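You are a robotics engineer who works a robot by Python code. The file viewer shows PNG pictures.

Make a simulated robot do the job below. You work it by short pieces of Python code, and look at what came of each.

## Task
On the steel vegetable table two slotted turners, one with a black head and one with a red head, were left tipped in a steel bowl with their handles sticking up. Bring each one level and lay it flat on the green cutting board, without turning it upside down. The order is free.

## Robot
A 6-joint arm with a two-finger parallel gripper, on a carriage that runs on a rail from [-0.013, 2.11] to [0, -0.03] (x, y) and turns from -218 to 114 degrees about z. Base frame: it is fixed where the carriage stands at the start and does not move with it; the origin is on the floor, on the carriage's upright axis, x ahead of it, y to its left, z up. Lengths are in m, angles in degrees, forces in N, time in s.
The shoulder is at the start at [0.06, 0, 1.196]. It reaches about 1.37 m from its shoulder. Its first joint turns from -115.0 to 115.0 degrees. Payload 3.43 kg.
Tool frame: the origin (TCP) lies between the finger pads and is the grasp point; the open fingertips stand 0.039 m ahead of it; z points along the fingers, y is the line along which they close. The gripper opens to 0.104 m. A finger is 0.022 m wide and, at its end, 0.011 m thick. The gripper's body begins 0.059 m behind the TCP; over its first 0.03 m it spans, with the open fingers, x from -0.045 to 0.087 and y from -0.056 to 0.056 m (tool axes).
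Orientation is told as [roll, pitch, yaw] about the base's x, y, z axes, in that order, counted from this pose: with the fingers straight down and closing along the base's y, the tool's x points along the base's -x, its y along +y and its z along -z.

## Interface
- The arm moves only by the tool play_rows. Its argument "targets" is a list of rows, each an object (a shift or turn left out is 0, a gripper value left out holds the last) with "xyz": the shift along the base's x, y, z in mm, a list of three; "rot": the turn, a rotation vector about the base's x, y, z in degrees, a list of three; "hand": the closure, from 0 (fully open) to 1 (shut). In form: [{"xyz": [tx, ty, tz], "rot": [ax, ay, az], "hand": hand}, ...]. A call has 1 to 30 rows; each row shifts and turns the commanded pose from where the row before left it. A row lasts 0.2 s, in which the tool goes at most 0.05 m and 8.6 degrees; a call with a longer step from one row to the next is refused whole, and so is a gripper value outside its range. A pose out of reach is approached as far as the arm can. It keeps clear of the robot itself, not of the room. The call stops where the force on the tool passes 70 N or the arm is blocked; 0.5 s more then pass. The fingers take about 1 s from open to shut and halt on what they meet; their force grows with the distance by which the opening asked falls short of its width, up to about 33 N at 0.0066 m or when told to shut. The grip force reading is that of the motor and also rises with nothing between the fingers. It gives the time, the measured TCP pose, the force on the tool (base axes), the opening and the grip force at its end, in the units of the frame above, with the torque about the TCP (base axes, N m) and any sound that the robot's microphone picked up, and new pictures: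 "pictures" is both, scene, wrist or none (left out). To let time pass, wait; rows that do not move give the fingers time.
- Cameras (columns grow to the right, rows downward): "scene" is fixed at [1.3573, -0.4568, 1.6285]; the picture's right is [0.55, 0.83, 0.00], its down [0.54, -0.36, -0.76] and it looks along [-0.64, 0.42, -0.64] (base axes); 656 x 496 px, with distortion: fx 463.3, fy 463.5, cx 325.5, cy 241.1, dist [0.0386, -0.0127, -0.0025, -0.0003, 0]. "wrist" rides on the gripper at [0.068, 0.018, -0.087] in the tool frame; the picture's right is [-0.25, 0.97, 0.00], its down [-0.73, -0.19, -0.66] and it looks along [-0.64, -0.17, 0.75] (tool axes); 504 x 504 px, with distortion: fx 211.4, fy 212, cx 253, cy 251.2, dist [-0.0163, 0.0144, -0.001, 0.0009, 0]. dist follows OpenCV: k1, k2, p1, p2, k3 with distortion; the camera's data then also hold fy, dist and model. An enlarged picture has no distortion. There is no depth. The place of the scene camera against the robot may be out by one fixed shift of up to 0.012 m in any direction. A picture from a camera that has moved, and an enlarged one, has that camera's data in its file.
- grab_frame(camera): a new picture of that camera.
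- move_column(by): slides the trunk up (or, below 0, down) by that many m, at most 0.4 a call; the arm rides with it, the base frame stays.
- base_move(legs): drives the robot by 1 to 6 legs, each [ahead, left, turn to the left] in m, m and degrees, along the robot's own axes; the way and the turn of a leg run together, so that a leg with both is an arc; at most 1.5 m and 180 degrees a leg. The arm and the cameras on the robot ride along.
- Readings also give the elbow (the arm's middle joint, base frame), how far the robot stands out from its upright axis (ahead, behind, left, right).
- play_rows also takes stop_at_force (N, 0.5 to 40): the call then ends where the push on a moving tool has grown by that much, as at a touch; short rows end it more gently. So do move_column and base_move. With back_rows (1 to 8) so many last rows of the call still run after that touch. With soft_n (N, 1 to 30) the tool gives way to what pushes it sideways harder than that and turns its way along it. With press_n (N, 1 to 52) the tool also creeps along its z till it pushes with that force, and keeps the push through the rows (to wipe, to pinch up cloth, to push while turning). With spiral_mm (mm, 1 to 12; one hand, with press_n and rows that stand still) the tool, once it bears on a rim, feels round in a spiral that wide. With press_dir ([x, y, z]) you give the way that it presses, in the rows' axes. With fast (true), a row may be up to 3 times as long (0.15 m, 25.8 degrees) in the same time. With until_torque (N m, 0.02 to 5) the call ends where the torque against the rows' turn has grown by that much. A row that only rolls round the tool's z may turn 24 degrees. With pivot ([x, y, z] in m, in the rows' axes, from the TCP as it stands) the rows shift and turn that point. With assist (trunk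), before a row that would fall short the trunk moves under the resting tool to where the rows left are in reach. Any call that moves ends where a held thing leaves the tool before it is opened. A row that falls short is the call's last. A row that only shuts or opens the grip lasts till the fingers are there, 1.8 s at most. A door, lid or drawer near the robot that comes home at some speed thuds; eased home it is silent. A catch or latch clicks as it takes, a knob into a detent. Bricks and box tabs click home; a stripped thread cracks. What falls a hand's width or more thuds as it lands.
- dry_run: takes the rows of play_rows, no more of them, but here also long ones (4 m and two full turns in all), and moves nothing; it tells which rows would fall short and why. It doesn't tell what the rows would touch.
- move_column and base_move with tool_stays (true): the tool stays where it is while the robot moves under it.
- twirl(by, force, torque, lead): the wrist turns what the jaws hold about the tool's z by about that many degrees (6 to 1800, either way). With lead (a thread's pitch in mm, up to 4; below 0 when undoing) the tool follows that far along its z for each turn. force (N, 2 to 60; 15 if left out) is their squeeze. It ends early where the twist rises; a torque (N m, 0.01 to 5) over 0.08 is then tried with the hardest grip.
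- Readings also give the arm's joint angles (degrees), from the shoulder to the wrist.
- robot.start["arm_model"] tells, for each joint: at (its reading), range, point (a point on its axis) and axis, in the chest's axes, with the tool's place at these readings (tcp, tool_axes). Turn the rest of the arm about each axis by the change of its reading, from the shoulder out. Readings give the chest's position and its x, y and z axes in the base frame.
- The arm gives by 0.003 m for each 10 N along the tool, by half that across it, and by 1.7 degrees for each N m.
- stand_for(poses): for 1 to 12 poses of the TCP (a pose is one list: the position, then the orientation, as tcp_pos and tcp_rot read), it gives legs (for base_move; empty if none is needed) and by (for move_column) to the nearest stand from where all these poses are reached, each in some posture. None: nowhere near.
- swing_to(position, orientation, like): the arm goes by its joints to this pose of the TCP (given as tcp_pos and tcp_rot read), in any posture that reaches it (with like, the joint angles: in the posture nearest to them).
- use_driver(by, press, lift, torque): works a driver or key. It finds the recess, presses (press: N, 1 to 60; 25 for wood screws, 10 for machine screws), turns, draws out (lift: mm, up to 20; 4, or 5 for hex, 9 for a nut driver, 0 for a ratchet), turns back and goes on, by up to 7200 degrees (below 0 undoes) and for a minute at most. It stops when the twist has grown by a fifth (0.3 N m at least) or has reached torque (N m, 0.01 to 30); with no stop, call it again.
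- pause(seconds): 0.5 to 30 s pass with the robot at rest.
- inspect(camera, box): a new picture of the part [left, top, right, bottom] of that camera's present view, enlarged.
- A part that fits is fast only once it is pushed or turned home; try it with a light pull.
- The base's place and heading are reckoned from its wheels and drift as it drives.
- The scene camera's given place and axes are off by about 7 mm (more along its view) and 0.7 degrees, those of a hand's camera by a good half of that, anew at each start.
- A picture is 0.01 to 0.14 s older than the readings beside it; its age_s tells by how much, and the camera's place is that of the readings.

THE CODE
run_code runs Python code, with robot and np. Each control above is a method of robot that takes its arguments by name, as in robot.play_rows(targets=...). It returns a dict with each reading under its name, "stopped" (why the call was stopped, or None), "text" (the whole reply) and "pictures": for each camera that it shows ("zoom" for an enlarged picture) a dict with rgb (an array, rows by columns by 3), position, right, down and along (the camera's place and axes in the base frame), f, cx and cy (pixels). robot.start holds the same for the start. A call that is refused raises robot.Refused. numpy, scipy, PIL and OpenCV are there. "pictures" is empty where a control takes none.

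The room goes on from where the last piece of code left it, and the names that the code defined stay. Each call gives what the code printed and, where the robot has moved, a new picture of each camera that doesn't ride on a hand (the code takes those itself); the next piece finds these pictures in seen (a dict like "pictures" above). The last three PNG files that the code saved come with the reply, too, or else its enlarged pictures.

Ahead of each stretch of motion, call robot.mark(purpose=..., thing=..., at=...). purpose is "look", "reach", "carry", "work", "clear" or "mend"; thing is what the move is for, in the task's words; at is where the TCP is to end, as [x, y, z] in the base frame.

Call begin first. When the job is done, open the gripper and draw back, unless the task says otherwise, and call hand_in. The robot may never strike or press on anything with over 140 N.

Request:
begin()

```text
The code runs in /workdir/runs/start0.
clock: 0.0
tcp_pos: [0.3913, -0.0443, 1.3153]
tcp_rot: [-0.1, 0.3, -7.0]
wrist_force: [0.3, 1.0, 0.1]
ft_torque: [0.02, -0.02, 0.03]
width: 0.104
finger_force: 0.0
joint angles: [7.6, -0.4, 0.0, 146.7, -0.1, 34.0, -0.4]
elbow: [0.0965, -0.0051, 1.8865]
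trunk travel left (down, up): [-0.811, 0.179]
robot x, y, heading: [-0.0001, 0.0007, -0.1]
stands out: [0.457, 0.267, 2.341, 0.261]
chest position: [-0.0007, -0.0007, 1.1949]
chest axes: [[1.0, 0.0, 0.0], [0.0, 1.0, 0.0], [0.0, 0.0, 1.0]]
at 0 s; pictures: scene
```

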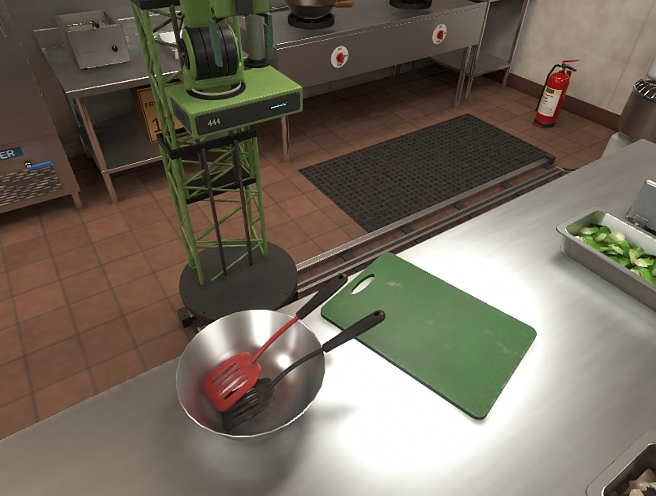

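```python
from PIL import Image
import cv2, json
print(robot.start.keys())
print(robot.start['arm_model'])
def save(p,name):
    Image.fromarray(p['rgb']).save(name)
def camdata(p):
    return {k:v for k,v in p.items() if k!='rgb'}
s0=robot.start['pictures']['scene']; print(camdata(s0))
w0=robot.grab_frame(camera='wrist')['pictures']['wrist']; print(camdata(w0)); save(w0,'w0.png')
z0=robot.inspect(camera='scene',box=[165,255,405,445])['pictures']['zoom']; print(camdata(z0)); save(z0,'z0.png')
z1=robot.inspect(camera='scene',box=[300,235,550,430])['pictures']['zoom']; print(camdata(z1)); save(z1,'z1.png')
```

```text
dict_keys(['stopped', 'text', 'clock', 'tcp_pos', 'tcp_rot', 'wrist_force', 'ft_torque', 'width', 'finger_force', 'joint angles', 'elbow', 'trunk travel left (down, up)', 'robot x, y, heading', 'stands out', 'chest position', 'chest axes', 'pictures', 'arm_model'])
{'at': [7.58, -0.41, 0.0, 146.68, -0.14, 34.0, -0.45], 'range': [[-112.0, 112.0], [-18.0, 155.0], [0.0, 0.0], [2.0, 147.0], [-164.0, 164.0], [-115.0, 115.0], [-172.0, 172.0]], 'point': [[0.06, 0.0, -0.1], [0.06, 0.0, 0.0], [0.0585, 0.0002, 0.207], [0.1011, -0.0055, 0.6903], [0.2204, -0.0213, 0.5937], [0.3926, -0.0442, 0.3335], [0.3923, -0.0443, 0.2635]], 'axis': [[0.0, 0.0, -1.0], [0.1319, 0.9913, 0.0], [0.0, 0.0, 0.0], [0.1319, 0.9913, 0.0], [0.5504, -0.0732, -0.8317], [0.1298, 0.9915, -0.0014], [-0.0049, -0.0007, -1.0]], 'slides': [False, False, False, False, False, False, False], 'tcp': [0.3915, -0.0444, 0.119], 'tool_axes': [[-0.9925, 0.1221, 0.0047], [0.122, 0.9925, -0.0013], [-0.0049, -0.0007, -1.0]]}
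{'position': array([ 1.3573, -0.4568,  1.6285]), 'right': array([0.5512, 0.8344, 0.    ]), 'down': array([ 0.5381, -0.3554, -0.7643]), 'along': array([-0.6377,  0.4212, -0.6449]), 'f': 463.3, 'cx': 325.5, 'cy': 241.1, 'fy': 463.5, 'dist': array([ 0.0386, -0.0127, -0.0025, -0.0003,  0.    ]), 'model': 'radial', 'age_s': 0.069}
{'position': array([ 0.3269, -0.0178,  1.4021]), 'right': array([ 0.3684,  0.9297, -0.003 ]), 'down': array([ 0.7041, -0.277 ,  0.6539]), 'along': array([ 0.6071, -0.2429, -0.7566]), 'f': 211.4, 'cx': 253.0, 'cy': 251.2, 'fy': 212.0, 'dist': array([-0.0163,  0.0144, -0.001 ,  0.0009,  0.    ]), 'model': 'radial', 'age_s': 0.048}
{'position': array([ 1.3573, -0.4568,  1.6285]), 'right': array([0.5512, 0.8344, 0.    ]), 'down': array([ 0.5381, -0.3554, -0.7643]), 'along': array([-0.6377,  0.4212, -0.6449]), 'f': 1229.3, 'cx': 434.5, 'cy': -37.0, 'age_s': 0.069}
{'position': array([ 1.3573, -0.4568,  1.6285]), 'right': array([0.5512, 0.8344, 0.    ]), 'down': array([ 0.5381, -0.3554, -0.7643]), 'along': array([-0.6377,  0.4212, -0.6449]), 'f': 1195.8, 'cx': 73.3, 'cy': 15.7, 'age_s': 0.069}
at 0 s; pictures: w0.png, z0.png, z1.png
```

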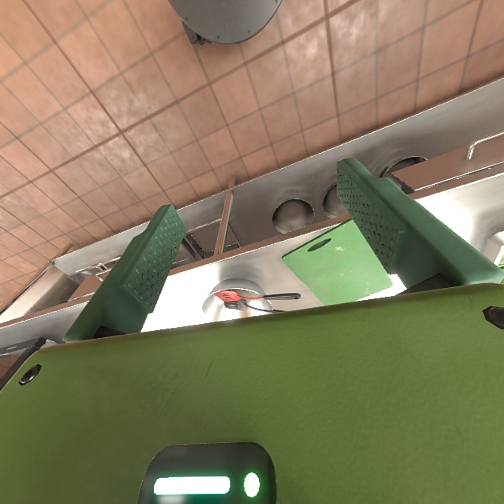

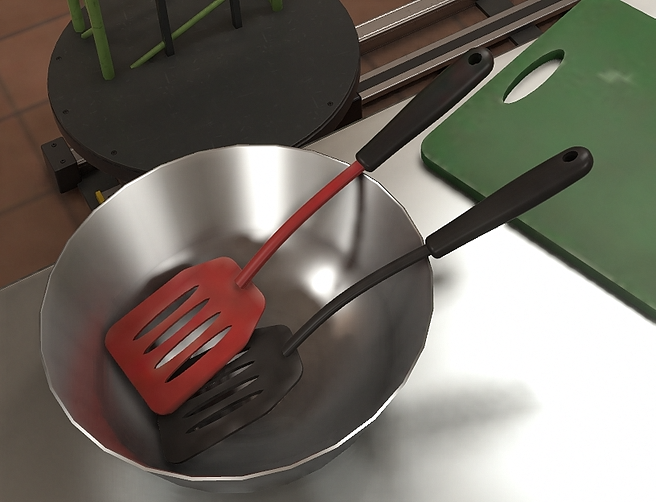

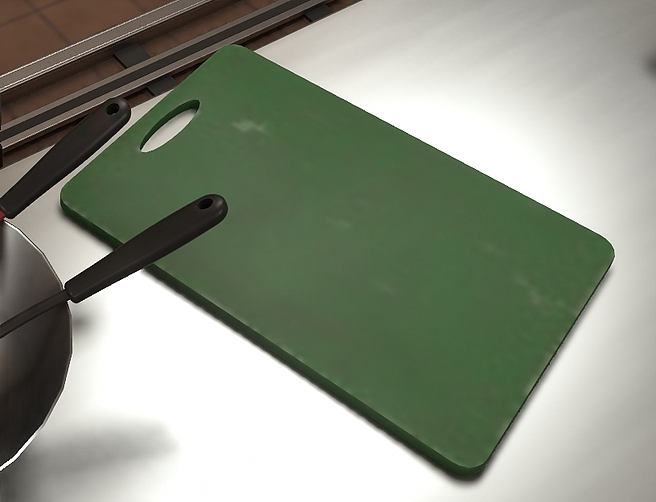

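```python
z2=robot.inspect(camera='wrist',box=[195,250,315,340])['pictures']['zoom']; print(camdata(z2)); save(z2,'z2.png')
z3=robot.inspect(camera='wrist',box=[270,205,410,320])['pictures']['zoom']; print(camdata(z3)); save(z3,'z3.png')
z4=robot.inspect(camera='scene',box=[190,335,300,440])['pictures']['zoom']; print(camdata(z4)); save(z4,'z4.png')
```

```text
{'position': array([ 0.3269, -0.0178,  1.4021]), 'right': array([ 0.3684,  0.9297, -0.003 ]), 'down': array([ 0.7041, -0.277 ,  0.6539]), 'along': array([ 0.6071, -0.2429, -0.7566]), 'f': 884.6, 'cx': 243.8, 'cy': 68.2, 'age_s': 0.048}
{'position': array([ 0.3269, -0.0178,  1.4021]), 'right': array([ 0.3684,  0.9297, -0.003 ]), 'down': array([ 0.7041, -0.277 ,  0.6539]), 'along': array([ 0.6071, -0.2429, -0.7566]), 'f': 758.4, 'cx': -61.1, 'cy': 210.7, 'age_s': 0.048}
{'position': array([ 1.3573, -0.4568,  1.6285]), 'right': array([0.5512, 0.8344, 0.    ]), 'down': array([ 0.5381, -0.3554, -0.7643]), 'along': array([-0.6377,  0.4212, -0.6449]), 'f': 2225.8, 'cx': 713.1, 'cy': -450.2, 'age_s': 0.069}
at 0 s; pictures: z2.png, z3.png, z4.png
```

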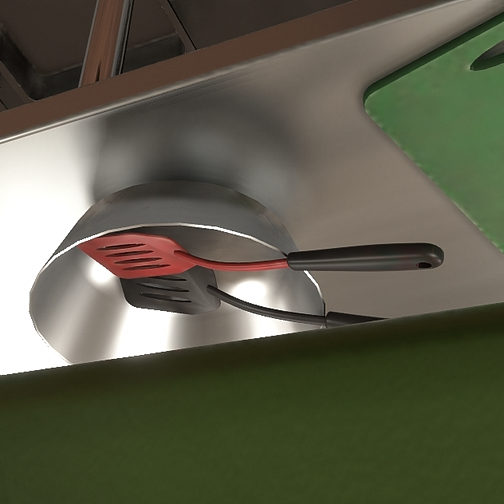

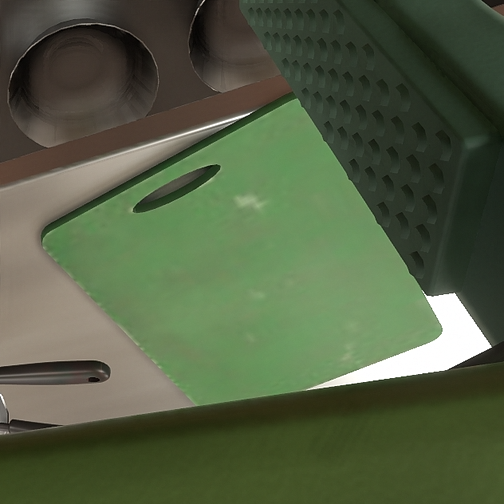

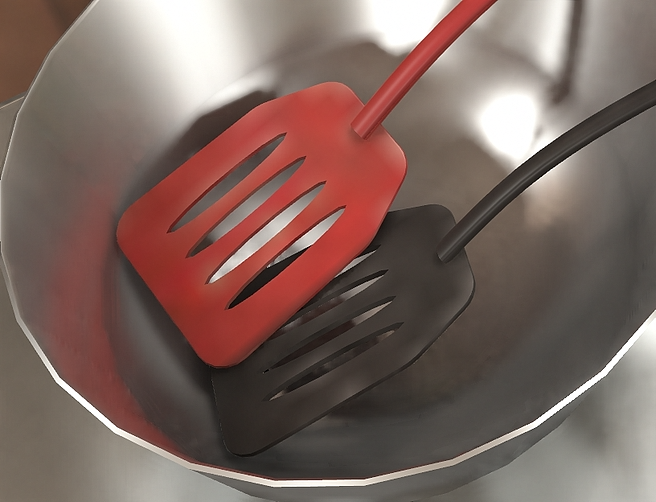

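```python
np.set_printoptions(precision=4,suppress=True)
def ray(p,uv):
    u,v=uv
    if 'dist' in p:
        K=np.array([[p['f'],0,p['cx']],[0,p['fy'],p['cy']],[0,0,1]])
        x,y=cv2.undistortPoints(np.array([[[u,v]]],float),K,np.array(p['dist']))[0,0]
    else:
        x,y=(u-p['cx'])/p['f'],(v-p['cy'])/p['f']
    d=p['right']*x+p['down']*y+p['along']
    return np.array(p['position']),d/np.linalg.norm(d)
def tri(*obs):
    A=np.zeros((3,3));b=np.zeros(3);R=[]
    for p,uv in obs:
        o,d=ray(p,uv);M=np.eye(3)-np.outer(d,d);A+=M;b+=M@o;R.append((o,M))
    X=np.linalg.solve(A,b)
    return X,[round(float(np.linalg.norm(M@(X-o))),4) for o,M in R]
def onz(p,uv,z):
    o,d=ray(p,uv);return o+d*(z-o[2])/d[2]
def proj(p,X):
    X=np.atleast_2d(X)-p['position']
    c=np.stack([X@p['right'],X@p['down'],X@p['along']],1)
    if 'dist' in p:
        K=np.array([[p['f'],0,p['cx']],[0,p['fy'],p['cy']],[0,0,1]])
        return cv2.projectPoints(c,np.zeros(3),np.zeros(3),K,np.array(p['dist']))[0][:,0]
    return c[:,:2]/c[:,2:]*p['f']+[p['cx'],p['cy']]
print('red hole',tri((z0,(474.5,58.5)),(z2,(424,265))))
print('red end',tri((z0,(488,52)),(z2,(443,256))))
print('red handle start',tri((z0,(364,163)),(z2,(288,261))))
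print('red neck',tri((z0,(240,284)),(z2,(178,253))))
print('black neck',tri((z0,(286,352)),(z2,(209,289))))
print('black handle start',tri((z0,(430,248)),(z2,(326,320))))
print('board hole ends',tri((z1,(141,151)),(z3,(133,211))),tri((z1,(199,101)),(z3,(220,166))))
print('board corner',tri((z1,(61,198)),(z3,(43,241))),tri((z1,(613,251)),(z3,(441,331))))
z5=robot.inspect(camera='scene',box=[285,260,395,365])['pictures']['zoom']; print(camdata(z5)); save(z5,'z5.png')
z6=robot.inspect(camera='wrist',box=[205,275,265,320])['pictures']['zoom']; print(camdata(z6)); save(z6,'z6.png')
z7=robot.inspect(camera='wrist',box=[250,275,310,320])['pictures']['zoom']; print(camdata(z7)); save(z7,'z7.png')
```

```text
red hole (array([ 0.8552, -0.0907,  1.0166]), [0.0005, 0.0005])
red end (array([ 0.853 , -0.0767,  1.014 ]), [0.0011, 0.0011])
red handle start (array([ 0.8651, -0.1926,  0.9787]), [0.0025, 0.0025])
red neck (array([ 0.8762, -0.2962,  0.934 ]), [0.001, 0.001])
black neck (array([ 0.9371, -0.2939,  0.9312]), [0.0007, 0.0007])
black handle start (array([ 0.9506, -0.1919,  0.9793]), [0.0003, 0.0003])
board hole ends (array([ 0.8041, -0.0218,  0.8868]), [0.0007, 0.0007]) (array([0.7821, 0.058 , 0.8853]), [0.0009, 0.0009])
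board corner (array([ 0.8104, -0.1072,  0.8866]), [0.0003, 0.0003]) (array([1.09  , 0.2383, 0.8783]), [0.0064, 0.0064])
{'position': array([ 1.3573, -0.4568,  1.6285]), 'right': array([0.5512, 0.8344, 0.    ]), 'down': array([ 0.5381, -0.3554, -0.7643]), 'along': array([-0.6377,  0.4212, -0.6449]), 'f': 2215.5, 'cx': 258.7, 'cy': -90.3, 'age_s': 0.069}
{'position': array([ 0.3269, -0.0178,  1.4021]), 'right': array([ 0.3684,  0.9297, -0.003 ]), 'down': array([ 0.7041, -0.277 ,  0.6539]), 'along': array([ 0.6071, -0.2429, -0.7566]), 'f': 1771.5, 'cx': 403.5, 'cy': -136.0, 'age_s': 0.048}
{'position': array([ 0.3269, -0.0178,  1.4021]), 'right': array([ 0.3684,  0.9297, -0.003 ]), 'down': array([ 0.7041, -0.277 ,  0.6539]), 'along': array([ 0.6071, -0.2429, -0.7566]), 'f': 1771.5, 'cx': 25.3, 'cy': -136.0, 'age_s': 0.048}
at 0 s; pictures: z5.png, z6.png, z7.png
```

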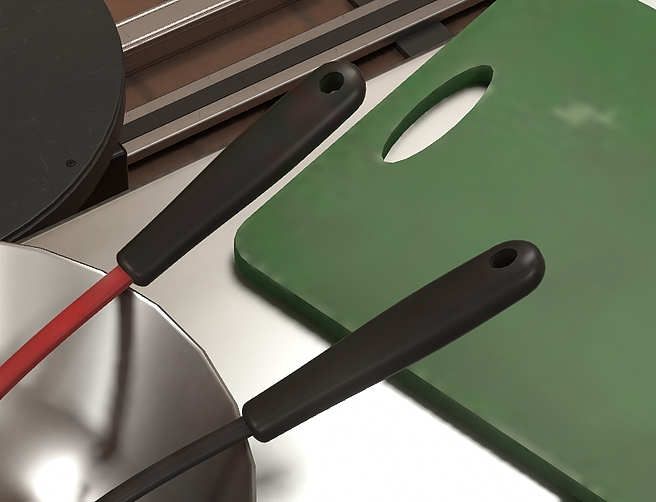

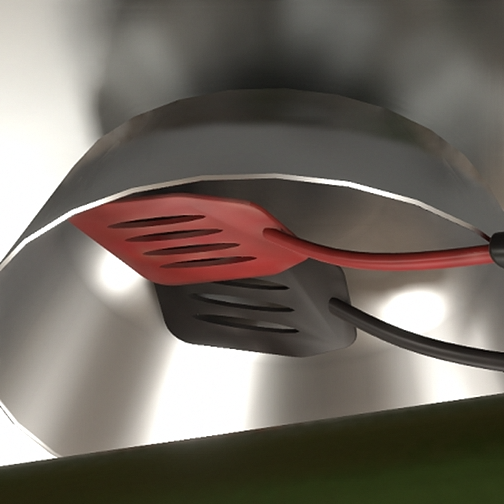

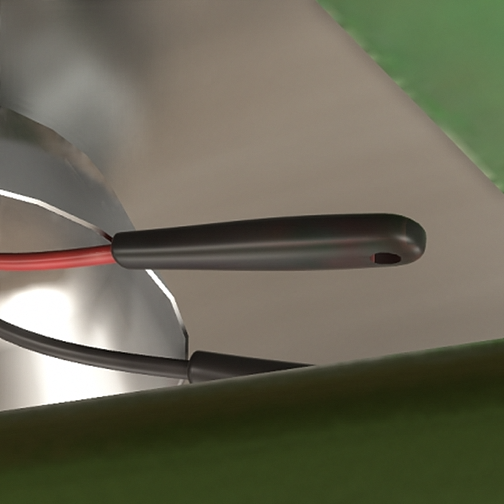

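```python
rs=[((168,232),(104,226)),((187,256),(124,240)),((208,283),(142,253)),((228,307),(160,266)),((286,134),(205,217)),((304,157),(222,231)),((326,182),(240,245)),((345,207),(256,258))]
RP=[]
for a,b in rs:
    X,e=tri((z4,a),(z6,b));RP.append(X);print('red',X,e)
RP=np.array(RP)
bs=[((268,402),(195,318)),((262,372),(197,296)),((403,324),(299,331)),((395,297),(294,310)),((387,271),(289,288))]
BP=[]
for a,b in bs:
    X,e=tri((z4,a),(z6,b));BP.append(X);print('black',X,e)
BP=np.array(BP)
def plane(P):
    c=P.mean(0);u,s,vt=np.linalg.svd(P-c);n=vt[2]*np.sign(vt[2][2]);return c,n,s
print(plane(RP),plane(BP))
def onplane(p,uv,c,n):
    o,d=ray(p,uv);return o+d*((c-o)@n)/(d@n)
c,n,_=plane(RP)
for uv in [(117,235),(125,210),(200,360),(232,366),(160,298),(275,100),(335,83),(405,160),(380,230)]: print('red edge',uv,onplane(z4,uv,c,n))
c,n,_=plane(BP)
for uv in [(212,375),(225,445),(245,455),(430,350),(470,295),(445,208)]: print('black edge',uv,onplane(z4,uv,c,n))
print('red neck',tri((z4,(360,131)),(z6,(266,235))))
print('black neck',tri((z4,(443,256)),(z6,(333,304))))
print('red hs',tri((z5,(130,270)),(z7,(113,250))))
print('red hole',tri((z5,(332,82)),(z7,(386,258))))
print('black hs',tri((z5,(250,424)),(z7,(190,369))))
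# board
for uv in [(55,198),(232,38),(620,248),(476,475)]: print('board',onz(z1,uv,0.886))
# rim
from scipy.optimize import least_squares
rim0=[(42,305),(43,360),(70,418),(105,450),(150,470),(200,479),(245,479),(295,467),(340,444),(385,405),(415,362),(432,315),(431,262),(408,215),(370,175),(320,153),(275,146),(230,146),(185,155),(140,176),(95,212),(60,255)]
rim2=[(30,290),(42,268),(57,252),(78,241),(110,231),(150,225),(182,224),(215,228),(248,237),(280,250),(322,290),(29,312),(40,335),(66,361)]
def res(q):
    r=[]
    for p,L in((z0,rim0),(z2,rim2)):
        for uv in L:
            X=onz(p,uv,q[2]);r.append(np.hypot(*(X[:2]-q[:2]))-q[3])
    return r
o=least_squares(res,[.9,-.28,.97,.12]);print(o.x,np.std(o.fun))
```

```text
red [ 0.8642 -0.3714  0.917 ] [0.0023, 0.0023]
red [ 0.877  -0.369   0.9162] [0.0017, 0.0017]
red [ 0.8902 -0.367   0.9146] [0.0018, 0.0018]
red [ 0.9026 -0.3646  0.9139] [0.0015, 0.0015]
red [ 0.8594 -0.3195  0.9304] [0.0014, 0.0014]
red [ 0.8717 -0.3178  0.9295] [0.0011, 0.0011]
red [ 0.8849 -0.3155  0.9282] [0.0012, 0.0012]
red [ 0.8975 -0.314   0.9268] [0.001, 0.001]
black [ 0.9439 -0.3676  0.9142] [0.001, 0.001]
black [ 0.9318 -0.3628  0.9114] [0.0006, 0.0006]
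black [ 0.9519 -0.3179  0.9287] [0.0005, 0.0005]
black [ 0.9396 -0.315   0.9261] [0.0005, 0.0005]
black [ 0.9272 -0.3121  0.9233] [0.0005, 0.0005]
(array([ 0.8809, -0.3423,  0.9221]), array([ 0.1251, -0.2379,  0.9632]), array([0.0753, 0.0411, 0.0004])) (array([ 0.9389, -0.3351,  0.9208]), array([-0.2705, -0.2365,  0.9332]), array([0.0571, 0.0204, 0.0004]))
red edge (117, 235) [ 0.8549 -0.3852  0.9149]
red edge (125, 210) [ 0.8483 -0.379   0.9172]
red edge (200, 360) [ 0.9137 -0.3792  0.9087]
red edge (232, 366) [ 0.9225 -0.3709  0.9096]
red edge (160, 298) [ 0.8854 -0.3818  0.9118]
red edge (275, 100) [ 0.846  -0.3158  0.9332]
red edge (335, 83) [ 0.8544 -0.2946  0.9373]
red edge (405, 160) [ 0.8966 -0.2874  0.9336]
red edge (380, 230) [ 0.9133 -0.3068  0.9266]
black edge (212, 375) [ 0.9185 -0.3775  0.9041]
black edge (225, 445) [ 0.9488 -0.385   0.911 ]
black edge (245, 455) [ 0.9578 -0.3812  0.9145]
black edge (430, 350) [ 0.9692 -0.3155  0.9345]
black edge (470, 295) [ 0.9599 -0.2948  0.9371]
black edge (445, 208) [ 0.919  -0.2834  0.9281]
red neck (array([ 0.8758, -0.2975,  0.9343]), [0.0021, 0.0021])
black neck (array([ 0.9369, -0.2943,  0.93  ]), [0.0006, 0.0006])
red hs (array([ 0.8648, -0.193 ,  0.9787]), [0.0023, 0.0023])
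red hole (array([ 0.8554, -0.0906,  1.0165]), [0.0002, 0.0002])
black hs (array([ 0.9508, -0.1921,  0.9794]), [0.0001, 0.0001])
board [ 0.8072 -0.1114  0.886 ]
board [0.7327 0.1349 0.886 ]
board [1.0942 0.2298 0.886 ]
board [ 1.1631 -0.0092  0.886 ]
[ 0.9085 -0.3088  0.9737  0.1228] 0.001699746886796693
at 0 s; pictures: none, as the robot has not moved
```

```python
from scipy.spatial.transform import Rotation as Rot, Slerp
R0=np.diag([-1.,1,-1])
def unit(v): v=np.array(v,float); return v/np.linalg.norm(v)
def Rof(rpy): return Rot.from_euler('xyz',rpy,degrees=True).as_matrix()@R0
def rpyof(R): return Rot.from_matrix(R@R0).as_euler('xyz',degrees=True)
def frame(u,w):
    u=unit(u);w=unit(w-u*(w@u));z=-w
    return np.stack([u,np.cross(z,u),z],1)
def bez(P,t):
    P=[np.array(p,float) for p in P]
    while len(P)>1: P=[a*(1-t)+b*t for a,b in zip(P[:-1],P[1:])]
    return P[0]
def ss(t): t=np.clip(t,0,1); return t*t*(3-2*t)
def rows_from(poses,hands=None):
    rows=[]
    for i in range(1,len(poses)):
        (p0,Ra),(p1,Rb)=poses[i-1],poses[i]
        r={'xyz':[float(x) for x in (p1-p0)*1000],'rot':[float(x) for x in Rot.from_matrix(Rb@Ra.T).as_rotvec(degrees=True)]}
        if hands is not None and hands[i] is not None: r['hand']=float(hands[i])
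        rows.append(r)
    return rows
def path(P,Ra,Rb,n,h=None):
    sl=Slerp([0,1],Rot.from_matrix([Ra,Rb]))
    T=[float(ss(i/n)) for i in range(n+1)]
    poses=[(bez(P,t),sl(t).as_matrix()) for t in T]
    return rows_from(poses,None if h is None else [h[0]+(h[1]-h[0])*t for t in T])
def stat(rows): print(len(rows),'rows; max step',max(np.linalg.norm(r['xyz']) for r in rows),max(np.linalg.norm(r['rot']) for r in rows))
def pose(r): return np.array(r['tcp_pos']),Rof(r['tcp_rot'])
def dirv(az,el): az,el=np.radians([az,el]); return np.array([np.cos(az)*np.cos(el),np.sin(az)*np.cos(el),np.sin(el)])
hs_r=np.array([0.8648,-0.193,0.9787])
Rg=frame(dirv(95.8,18.5),plane(RP)[1])
g=hs_r+dirv(95.8,16.5)*0.04
pre=g-Rg[:,2]*(0.031+0.07)
print(g,pre,rpyof(Rg))
p,R=pose(robot.start)
rows=path([p,pre-Rg[:,2]*0.12+[-0.08,0.03,0],pre],R,Rg,20,h=(0,0.45));stat(rows)
print(robot.dry_run(targets=rows)['text'])
```

```text
[ 0.8609 -0.1548  0.9901] [ 0.8743 -0.1855  1.0854] [ -5.7742  18.5    -84.2   ]
20 rows; max step 48.24992817318457 5.849043896835453
every row is in reach
at 0 s; pictures: scene
```

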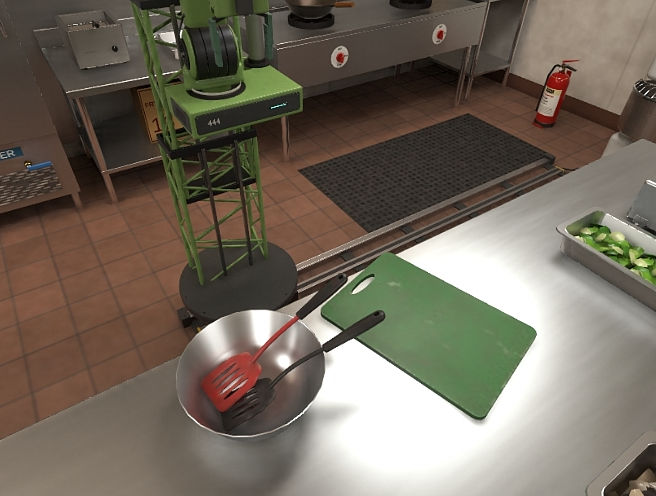

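```python
robot.mark(purpose='reach',thing='slotted turner with the red head',at=[float(x) for x in g-Rg[:,2]*0.033])
r=robot.play_rows(targets=rows,pictures='both');print(r['text'])
w1=r['pictures']['wrist'];s1=r['pictures']['scene'];print(camdata(w1))
Image.fromarray(w1['rgb']).resize((1008,1008),Image.LANCZOS).save('w1.png')
```

```text
clock: 4.3
tcp_pos: [0.8752, -0.1858, 1.0857]
tcp_rot: [-5.8, 18.5, -84.5]
wrist_force: [1.1, 0.1, 0.3]
ft_torque: [0.01, 0.05, 0.02]
width: 0.0562
finger_force: 0.0
joint angles: [16.5, 49.0, 0.0, 91.6, 18.4, 53.5, 54.1]
elbow: [0.5862, -0.156, 1.6155]
joints allow a turn about the tool's z of: [110.0, -220.0]
trunk travel left (down, up): [-0.811, 0.179]
robot x, y, heading: [-0.0001, 0.0007, -0.1]
stands out: [0.977, 0.267, 2.341, 0.32]
chest position: [-0.0005, -0.0007, 1.1949]
chest axes: [[1.0, 0.0, -0.0002], [0.0, 1.0, 0.0], [0.0002, 0.0, 1.0]]
{'position': array([ 0.8974, -0.1445,  1.1874]), 'right': array([ 0.9782, -0.1157, -0.1723]), 'down': array([-0.0363, -0.9125,  0.4073]), 'along': array([-0.2044, -0.3922, -0.8969]), 'f': 211.4, 'cx': 253.0, 'cy': 251.2, 'fy': 212.0, 'dist': array([-0.0163,  0.0144, -0.001 ,  0.0009,  0.    ]), 'model': 'radial', 'age_s': 0.038}
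at 4 s; pictures: scene, w1.png
```

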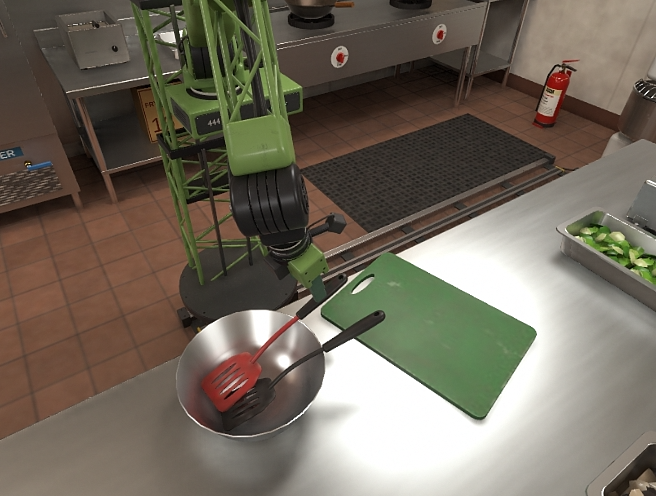

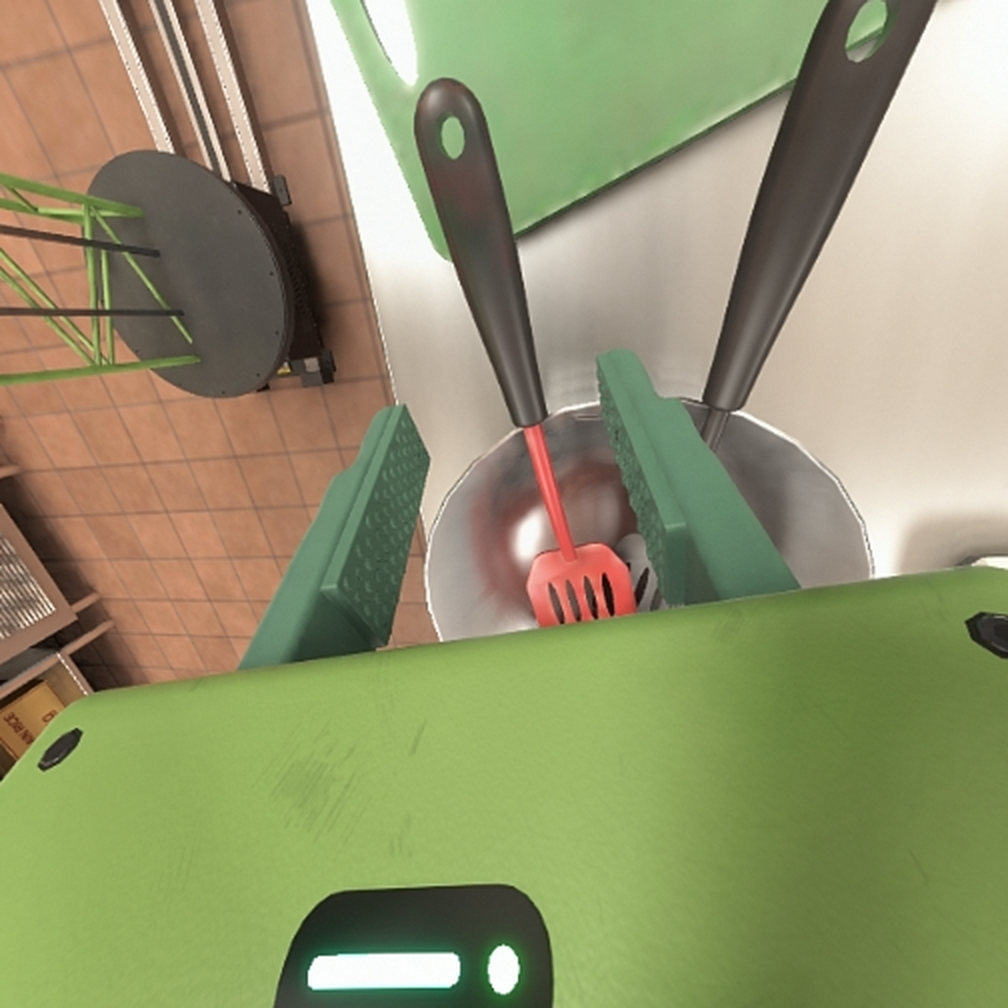

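```python
def zoom(cam,box,name):
    z=robot.inspect(camera=cam,box=box)['pictures']['zoom'];save(z,name);return z
r1=r
a1=zoom('wrist',[180,160,330,310],'a1.png')
a2=zoom('scene',[270,235,370,335],'a2.png')
a3=zoom('wrist',[250,250,334,334],'a3.png')
h=lambda u,v:(u/2-.25,v/2-.25)
for nm,obs in {'red hole':((z5,(332,82)),(z7,(386,258)),(w1,h(452,136))),'red hs':((z5,(130,270)),(z7,(113,250)),(w1,h(530,421))),'red neck':((z4,(360,131)),(z6,(266,235)),(w1,h(570,558))),'black hs':((z5,(250,424)),(z7,(190,369)),(w1,h(721,404)))}.items():
    print(nm,tri(*obs),tri(*obs[1:]))
print('black hole',tri((z5,(504,258)),(w1,h(868,28))))
p,R=pose(r)
for sx in(-1,1):
  for sy in(-1,1):
    X=p+R@[sx*.011,sy*r['width']/2,.039];print(sx,sy,proj(a1,X),proj(a2,X))
```

```text
red hole (array([ 0.8554, -0.0894,  1.0168]), [0.0014, 0.001, 0.0023]) (array([ 0.8554, -0.0888,  1.0173]), [0.0016, 0.0016])
red hs (array([ 0.8658, -0.1927,  0.9783]), [0.0019, 0.003, 0.0016]) (array([ 0.8664, -0.1941,  0.9763]), [0.0019, 0.0019])
red neck (array([ 0.8775, -0.298 ,  0.9344]), [0.0023, 0.0026, 0.0019]) (array([ 0.879 , -0.3011,  0.9307]), [0.0006, 0.0006])
black hs (array([ 0.9529, -0.1917,  0.9796]), [0.0018, 0.0016, 0.0029]) (array([ 0.9564, -0.1925,  0.9756]), [0.0013, 0.0013])
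black hole (array([ 0.968 , -0.0915,  1.0235]), [0.0029, 0.0029])
-1 -1 [[135.0303 235.7176]] [[187.4947 234.3472]]
-1 1 [[395.8462 178.2569]] [[289.404  334.7769]]
1 -1 [[ 95.583  146.9559]] [[234.5944 193.9019]]
1 1 [[381.7166  76.9171]] [[337.5118 292.1558]]
at 4 s; pictures: a1.png, a2.png, a3.png
```

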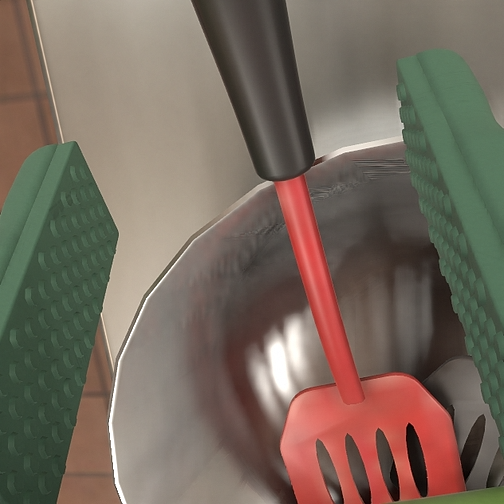

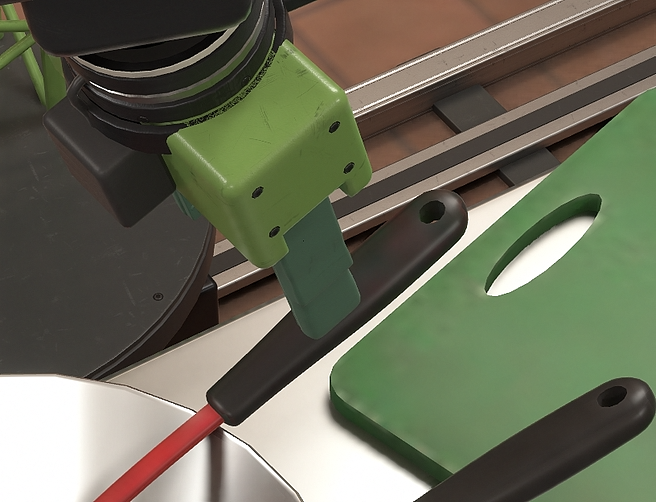

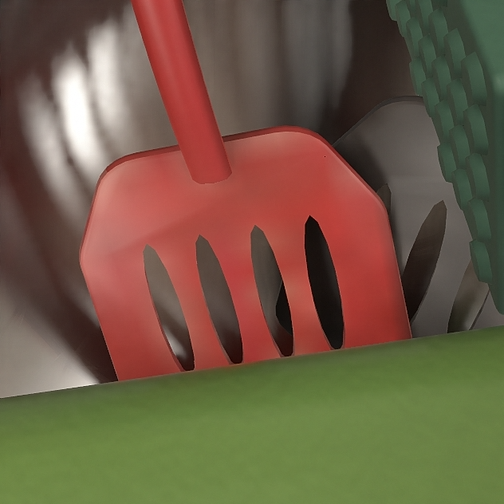

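```python
a4=zoom('wrist',[170,10,290,130],'a4.png')
a5=zoom('wrist',[330,0,504,220],'a5.png')
a6=zoom('wrist',[150,25,345,220],'a6.png')
```

```text
at 4 s; pictures: a4.png, a5.png, a6.png
```

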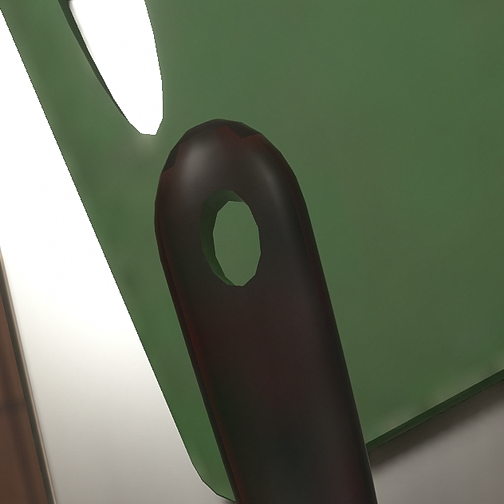

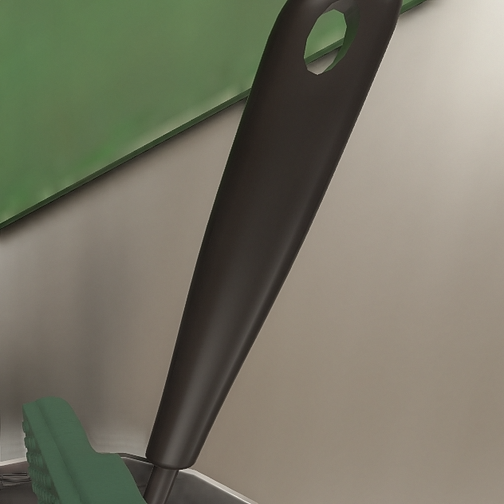

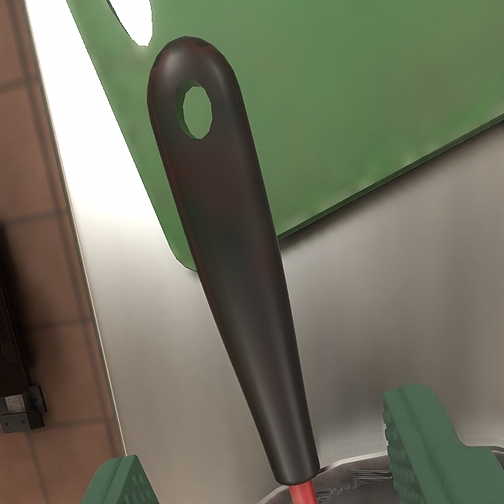

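```python
obs={
'rhole':[(z5,(332,82)),(z7,(386,258)),(a4,(230,238))],
'rhs':[(z5,(128,272)),(z7,(113,251)),(a1,(288,170))],
'rneck':[(z4,(360,131)),(z6,(266,235)),(a3,(210,180))],
'bhs':[(z5,(250,424)),(z7,(190,369)),(a5,(167,461))],
'bhole':[(z5,(504,258)),(a5,(332,37))],
'bneck':[(z4,(443,256)),(z6,(333,304))],
'h1':[(z5,(383,162)),(z3,(133,211)),(a4,(148,135))],
'h2':[(z5,(492,66)),(z3,(220,166))],
'c1':[(z5,(235,246)),(z3,(43,241)),(a4,(203,485))],
'c2':[(z1,(612,247)),(z3,(441,332))],
'stain':[(z1,(249,126)),(z3,(248,202))],
'stain2':[(z1,(342,224)),(z3,(258,295))],
}
for i,(a,b) in enumerate(rs): obs['r%d'%i]=[(z4,a),(z6,b)]
for i,uv in enumerate([(147,244),(200,234),(255,224),(311,214)]): obs['r%d'%(i+4)].append((a3,uv))
for i,(a,b) in enumerate(bs): obs['b%d'%i]=[(z4,a),(z6,b)]
def is_scene(p): return np.allclose(p['position'],s0['position'])
def fix(p,q):
    q=q[:6] if is_scene(p) else q[6:12]
    A=np.stack([p['right'],p['down'],p['along']],1)
    B=A@Rot.from_rotvec(q[3:]).as_matrix()
    o=dict(p);o.update(position=p['position']+A@q[:3],right=B[:,0],down=B[:,1],along=B[:,2]);return o
p1,R1=pose(r1);pS,RS=pose(robot.start)
names=list(obs)
def sig(p): return p['f']/(463 if is_scene(p) else 211)*0.4
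def res(x):
    q=x[:12];gap,hw,th=x[12:15];P=x[15:].reshape(-1,3);out=[]
    for nm,X in zip(names,P):
        for p,uv in obs[nm]: out+=list((proj(fix(p,q),X)[0]-uv)/sig(p))
    w=r1['width']/2+gap
    for cam,loc,uv in[(a1,[hw,-w,.039],(77,141)),(a1,[-hw,-w,.039],(118,234)),(a1,[hw,w,.039],(399,59)),(a2,[-hw,w+th,.039],(311,343)),(a2,[hw,w+th,.039],(362,301))]:
        out+=list((proj(fix(cam,q),p1+R1@loc)[0]-uv)/sig(cam)/1.5)
    out+=list(q/np.array([.007,.007,.009,.009,.009,.009,.003,.003,.004,.006,.006,.006]))
    out+=[gap/.003,(hw-.011)/.0005,(th-.009)/.002]
    return np.array(out)
x0=np.r_[np.zeros(12),0,.011,.009,np.concatenate([tri(*obs[n])[0] for n in names])]
o=least_squares(res,x0,loss='soft_l1',x_scale=.001);Q=o.x[:12];print(Q,o.x[12:15],np.sqrt(np.mean(o.fun**2)))
PT=dict(zip(names,o.x[15:].reshape(-1,3)))
for n in names: print(n,PT[n],tri(*[(fix(p,Q),uv) for p,uv in obs[n]])[1])
RP=np.array([PT['r%d'%i] for i in range(8)]);BP=np.array([PT['b%d'%i] for i in range(5)]);print(plane(RP),plane(BP))
for n in['rhole','rhs','rneck','r0','r3','r4','r7']: print(n,R1.T@(PT[n]-p1))
```

```text
[-0.0023  0.0037 -0.0106  0.0026 -0.0006 -0.014   0.0003 -0.0005  0.0098
 -0.0006  0.0001  0.0007] [0.0014 0.0109 0.0084] 0.8573853716993621
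rhole [ 0.855  -0.0923  1.014 ] [0.0002, 0.0004, 0.0004]
rhs [ 0.867  -0.1943  0.9749] [0.0008, 0.0013, 0.0007]
rneck [ 0.8785 -0.3003  0.9303] [0.0013, 0.0006, 0.0011]
bhs [ 0.9524 -0.1931  0.9753] [0.0001, 0.0001, 0.0002]
bhole [ 0.9669 -0.0932  1.0182] [0.0, 0.0]
bneck [ 0.9398 -0.296   0.9247] [0.0001, 0.0001]
h1 [ 0.8047 -0.0241  0.8852] [0.0005, 0.0007, 0.0003]
h2 [0.7816 0.0561 0.8864] [0.0005, 0.0005]
c1 [ 0.806  -0.1056  0.8888] [0.0034, 0.0015, 0.0038]
c2 [1.0883 0.2366 0.8816] [0.0007, 0.0007]
stain [0.831  0.0731 0.8864] [0.0004, 0.0004]
stain2 [0.9571 0.067  0.8857] [0.0003, 0.0003]
r0 [ 0.8681 -0.3736  0.911 ] [0.0006, 0.0006]
r1 [ 0.8808 -0.3714  0.9102] [0.0002, 0.0002]
r2 [ 0.8941 -0.3692  0.9086] [0.0004, 0.0004]
r3 [ 0.9065 -0.3668  0.9078] [0.0002, 0.0002]
r4 [ 0.8621 -0.3217  0.925 ] [0.0002, 0.0002, 0.0002]
r5 [ 0.8746 -0.3199  0.9239] [0.0004, 0.0003, 0.0002]
r6 [ 0.8877 -0.3176  0.9227] [0.0002, 0.0002, 0.0002]
r7 [ 0.9005 -0.316   0.9213] [0.0002, 0.0002, 0.0001]
b0 [ 0.948  -0.3698  0.908 ] [0.0, 0.0]
b1 [ 0.9351 -0.3663  0.9053] [0.0017, 0.0017]
b2 [ 0.9552 -0.3198  0.923 ] [0.0003, 0.0003]
b3 [ 0.9428 -0.3169  0.9205] [0.0003, 0.0003]
b4 [ 0.9302 -0.3141  0.9177] [0.0004, 0.0004]
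(array([ 0.8843, -0.3445,  0.9163]), array([ 0.1277, -0.2431,  0.9616]), array([0.0758, 0.0413, 0.0003])) (array([ 0.9423, -0.3374,  0.9149]), array([-0.2565, -0.246 ,  0.9347]), array([0.0581, 0.0206, 0.0001]))
rhole [ 0.0673 -0.0012  0.0988]
rhs [-0.0424  0.0015  0.103 ]
rneck [-0.1576  0.0036  0.1113]
r0 [-0.2321 -0.0141  0.1086]
r3 [-0.2301  0.0249  0.1086]
r4 [-0.1781 -0.0148  0.1119]
r7 [-0.1773  0.0242  0.1121]
at 4 s; pictures: none, as the robot has not moved
```

```python
p,R=pose(r)
Rg=R@Rot.from_euler('z',-1.2,degrees=True).as_matrix()
pg=p+R@[-0.002,0.0005,0.075]
rows=path([p,pg],R,Rg,7,h=(0.45,0.55));stat(rows)
robot.mark(purpose='reach',thing='slotted turner with the red head',at=[float(x) for x in pg])
r=robot.play_rows(targets=rows,pictures='wrist');print(r['text']);r2=r;print(pg,rpyof(Rg))
w2=r['pictures']['wrist']
Image.fromarray(w2['rgb']).resize((1008,1008),Image.LANCZOS).save('w2.png')
b1=zoom('scene',[260,255,360,355],'b1.png')
b2=zoom('wrist',[180,160,330,310],'b2.png')
print(proj(fix(w2,Q),PT['rhole'])*2,proj(fix(b2,Q),PT['rhs']))
```

```text
7 rows; max step 15.96812811310701 0.2553935860058331
clock: 6.3
tcp_pos: [0.8655, -0.1645, 1.0145]
tcp_rot: [-5.4, 18.7, -83.0]
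wrist_force: [0.7, -0.5, 0.1]
ft_torque: [0.0, 0.03, 0.0]
width: 0.047
finger_force: 0.1
joint angles: [15.4, 52.6, 0.0, 94.6, 20.6, 47.2, 50.8]
elbow: [0.6161, -0.153, 1.5791]
joints allow a turn about the tool's z of: [120.0, -220.0]
trunk travel left (down, up): [-0.811, 0.179]
robot x, y, heading: [-0.0001, 0.0007, -0.1]
stands out: [0.969, 0.267, 2.341, 0.298]
chest position: [-0.0006, -0.0007, 1.1949]
chest axes: [[1.0, 0.0, -0.0001], [0.0, 1.0, 0.0], [0.0001, 0.0, 1.0]]
[ 0.8661 -0.1648  1.0143] [ -5.399   18.6171 -83.2402]
[[415.0249 111.2742]] [[300.6621 341.9986]]
at 6 s; pictures: scene, w2.png, b1.png, b2.png
```

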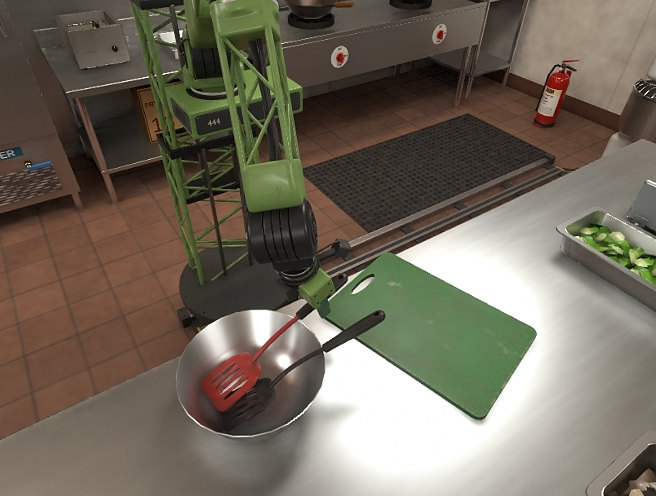

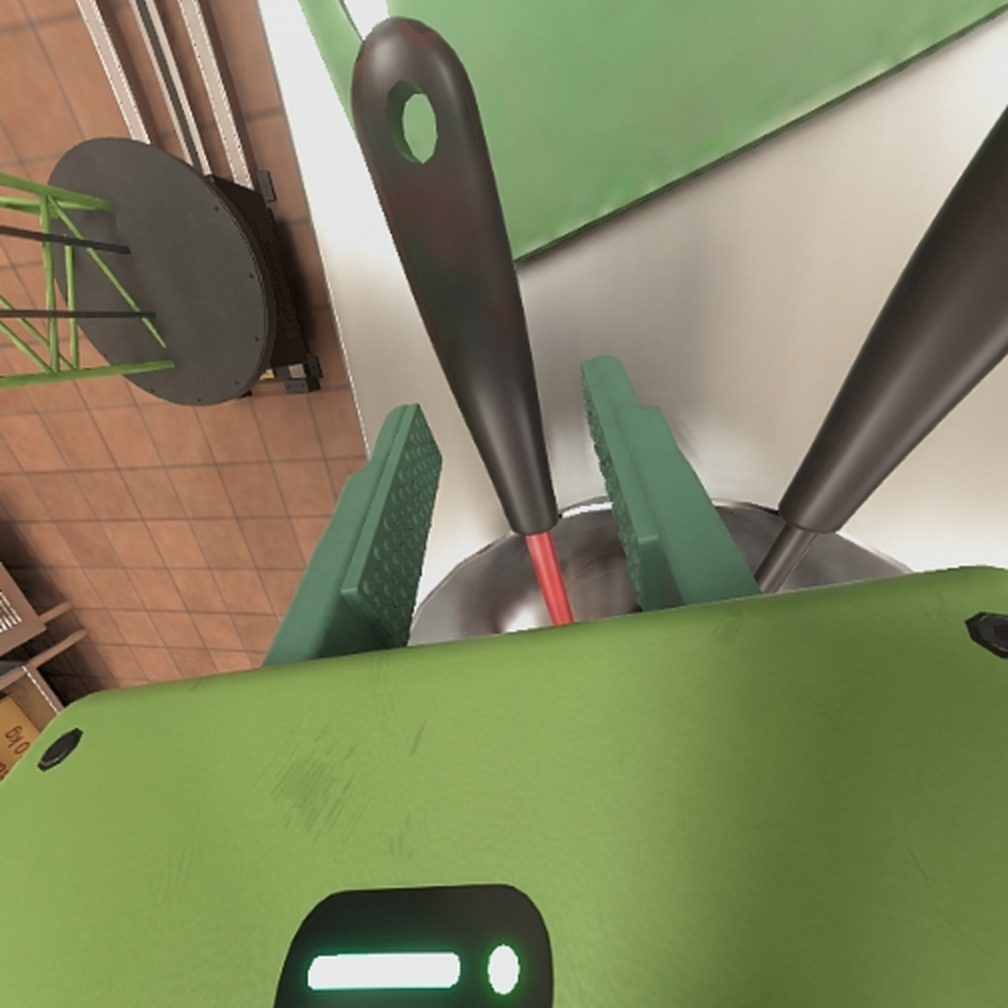

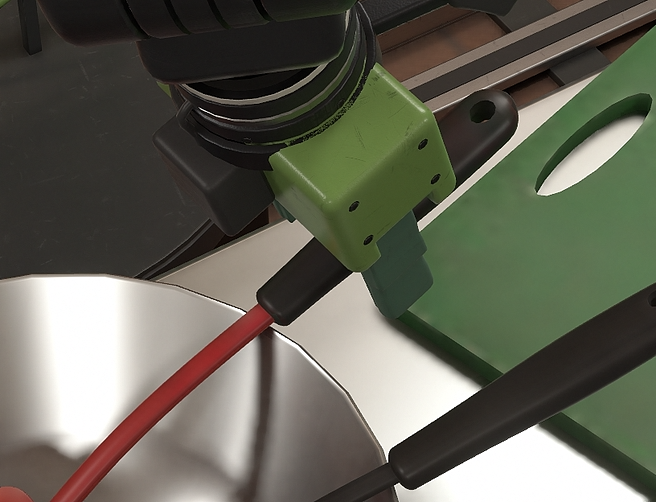

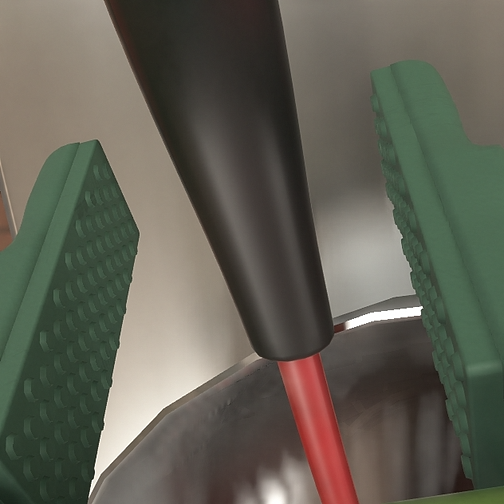

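```python
r=robot.play_rows(targets=[{'hand':1.0}],pictures='wrist');print(r['text']);r3=r
w3=r['pictures']['wrist']
Image.fromarray(w3['rgb']).resize((1008,1008),Image.LANCZOS).save('w3.png')
c1=zoom('scene',[165,255,405,445],'c1.png')
c2=zoom('wrist',[180,160,330,310],'c2.png')
```

```text
clock: 7.0
tcp_pos: [0.8655, -0.1643, 1.0143]
tcp_rot: [-5.5, 18.7, -83.1]
wrist_force: [0.5, 0.6, 0.4]
mean force: [-0.19, 0.28, 0.12]
ft_torque: [0.01, -0.04, -0.03]
width: 0.0227
finger_force: 32.1
joint angles: [15.4, 52.6, 0.0, 94.5, 20.5, 47.2, 50.9]
elbow: [0.6161, -0.153, 1.5791]
joints allow a turn about the tool's z of: [120.0, -220.0]
trunk travel left (down, up): [-0.811, 0.179]
robot x, y, heading: [-0.0001, 0.0007, -0.1]
stands out: [0.969, 0.267, 2.341, 0.298]
chest position: [-0.0007, -0.0007, 1.1949]
chest axes: [[1.0, 0.0, 0.0], [0.0, 1.0, 0.0], [0.0, 0.0, 1.0]]
at 7 s; pictures: scene, w3.png, c1.png, c2.png
```

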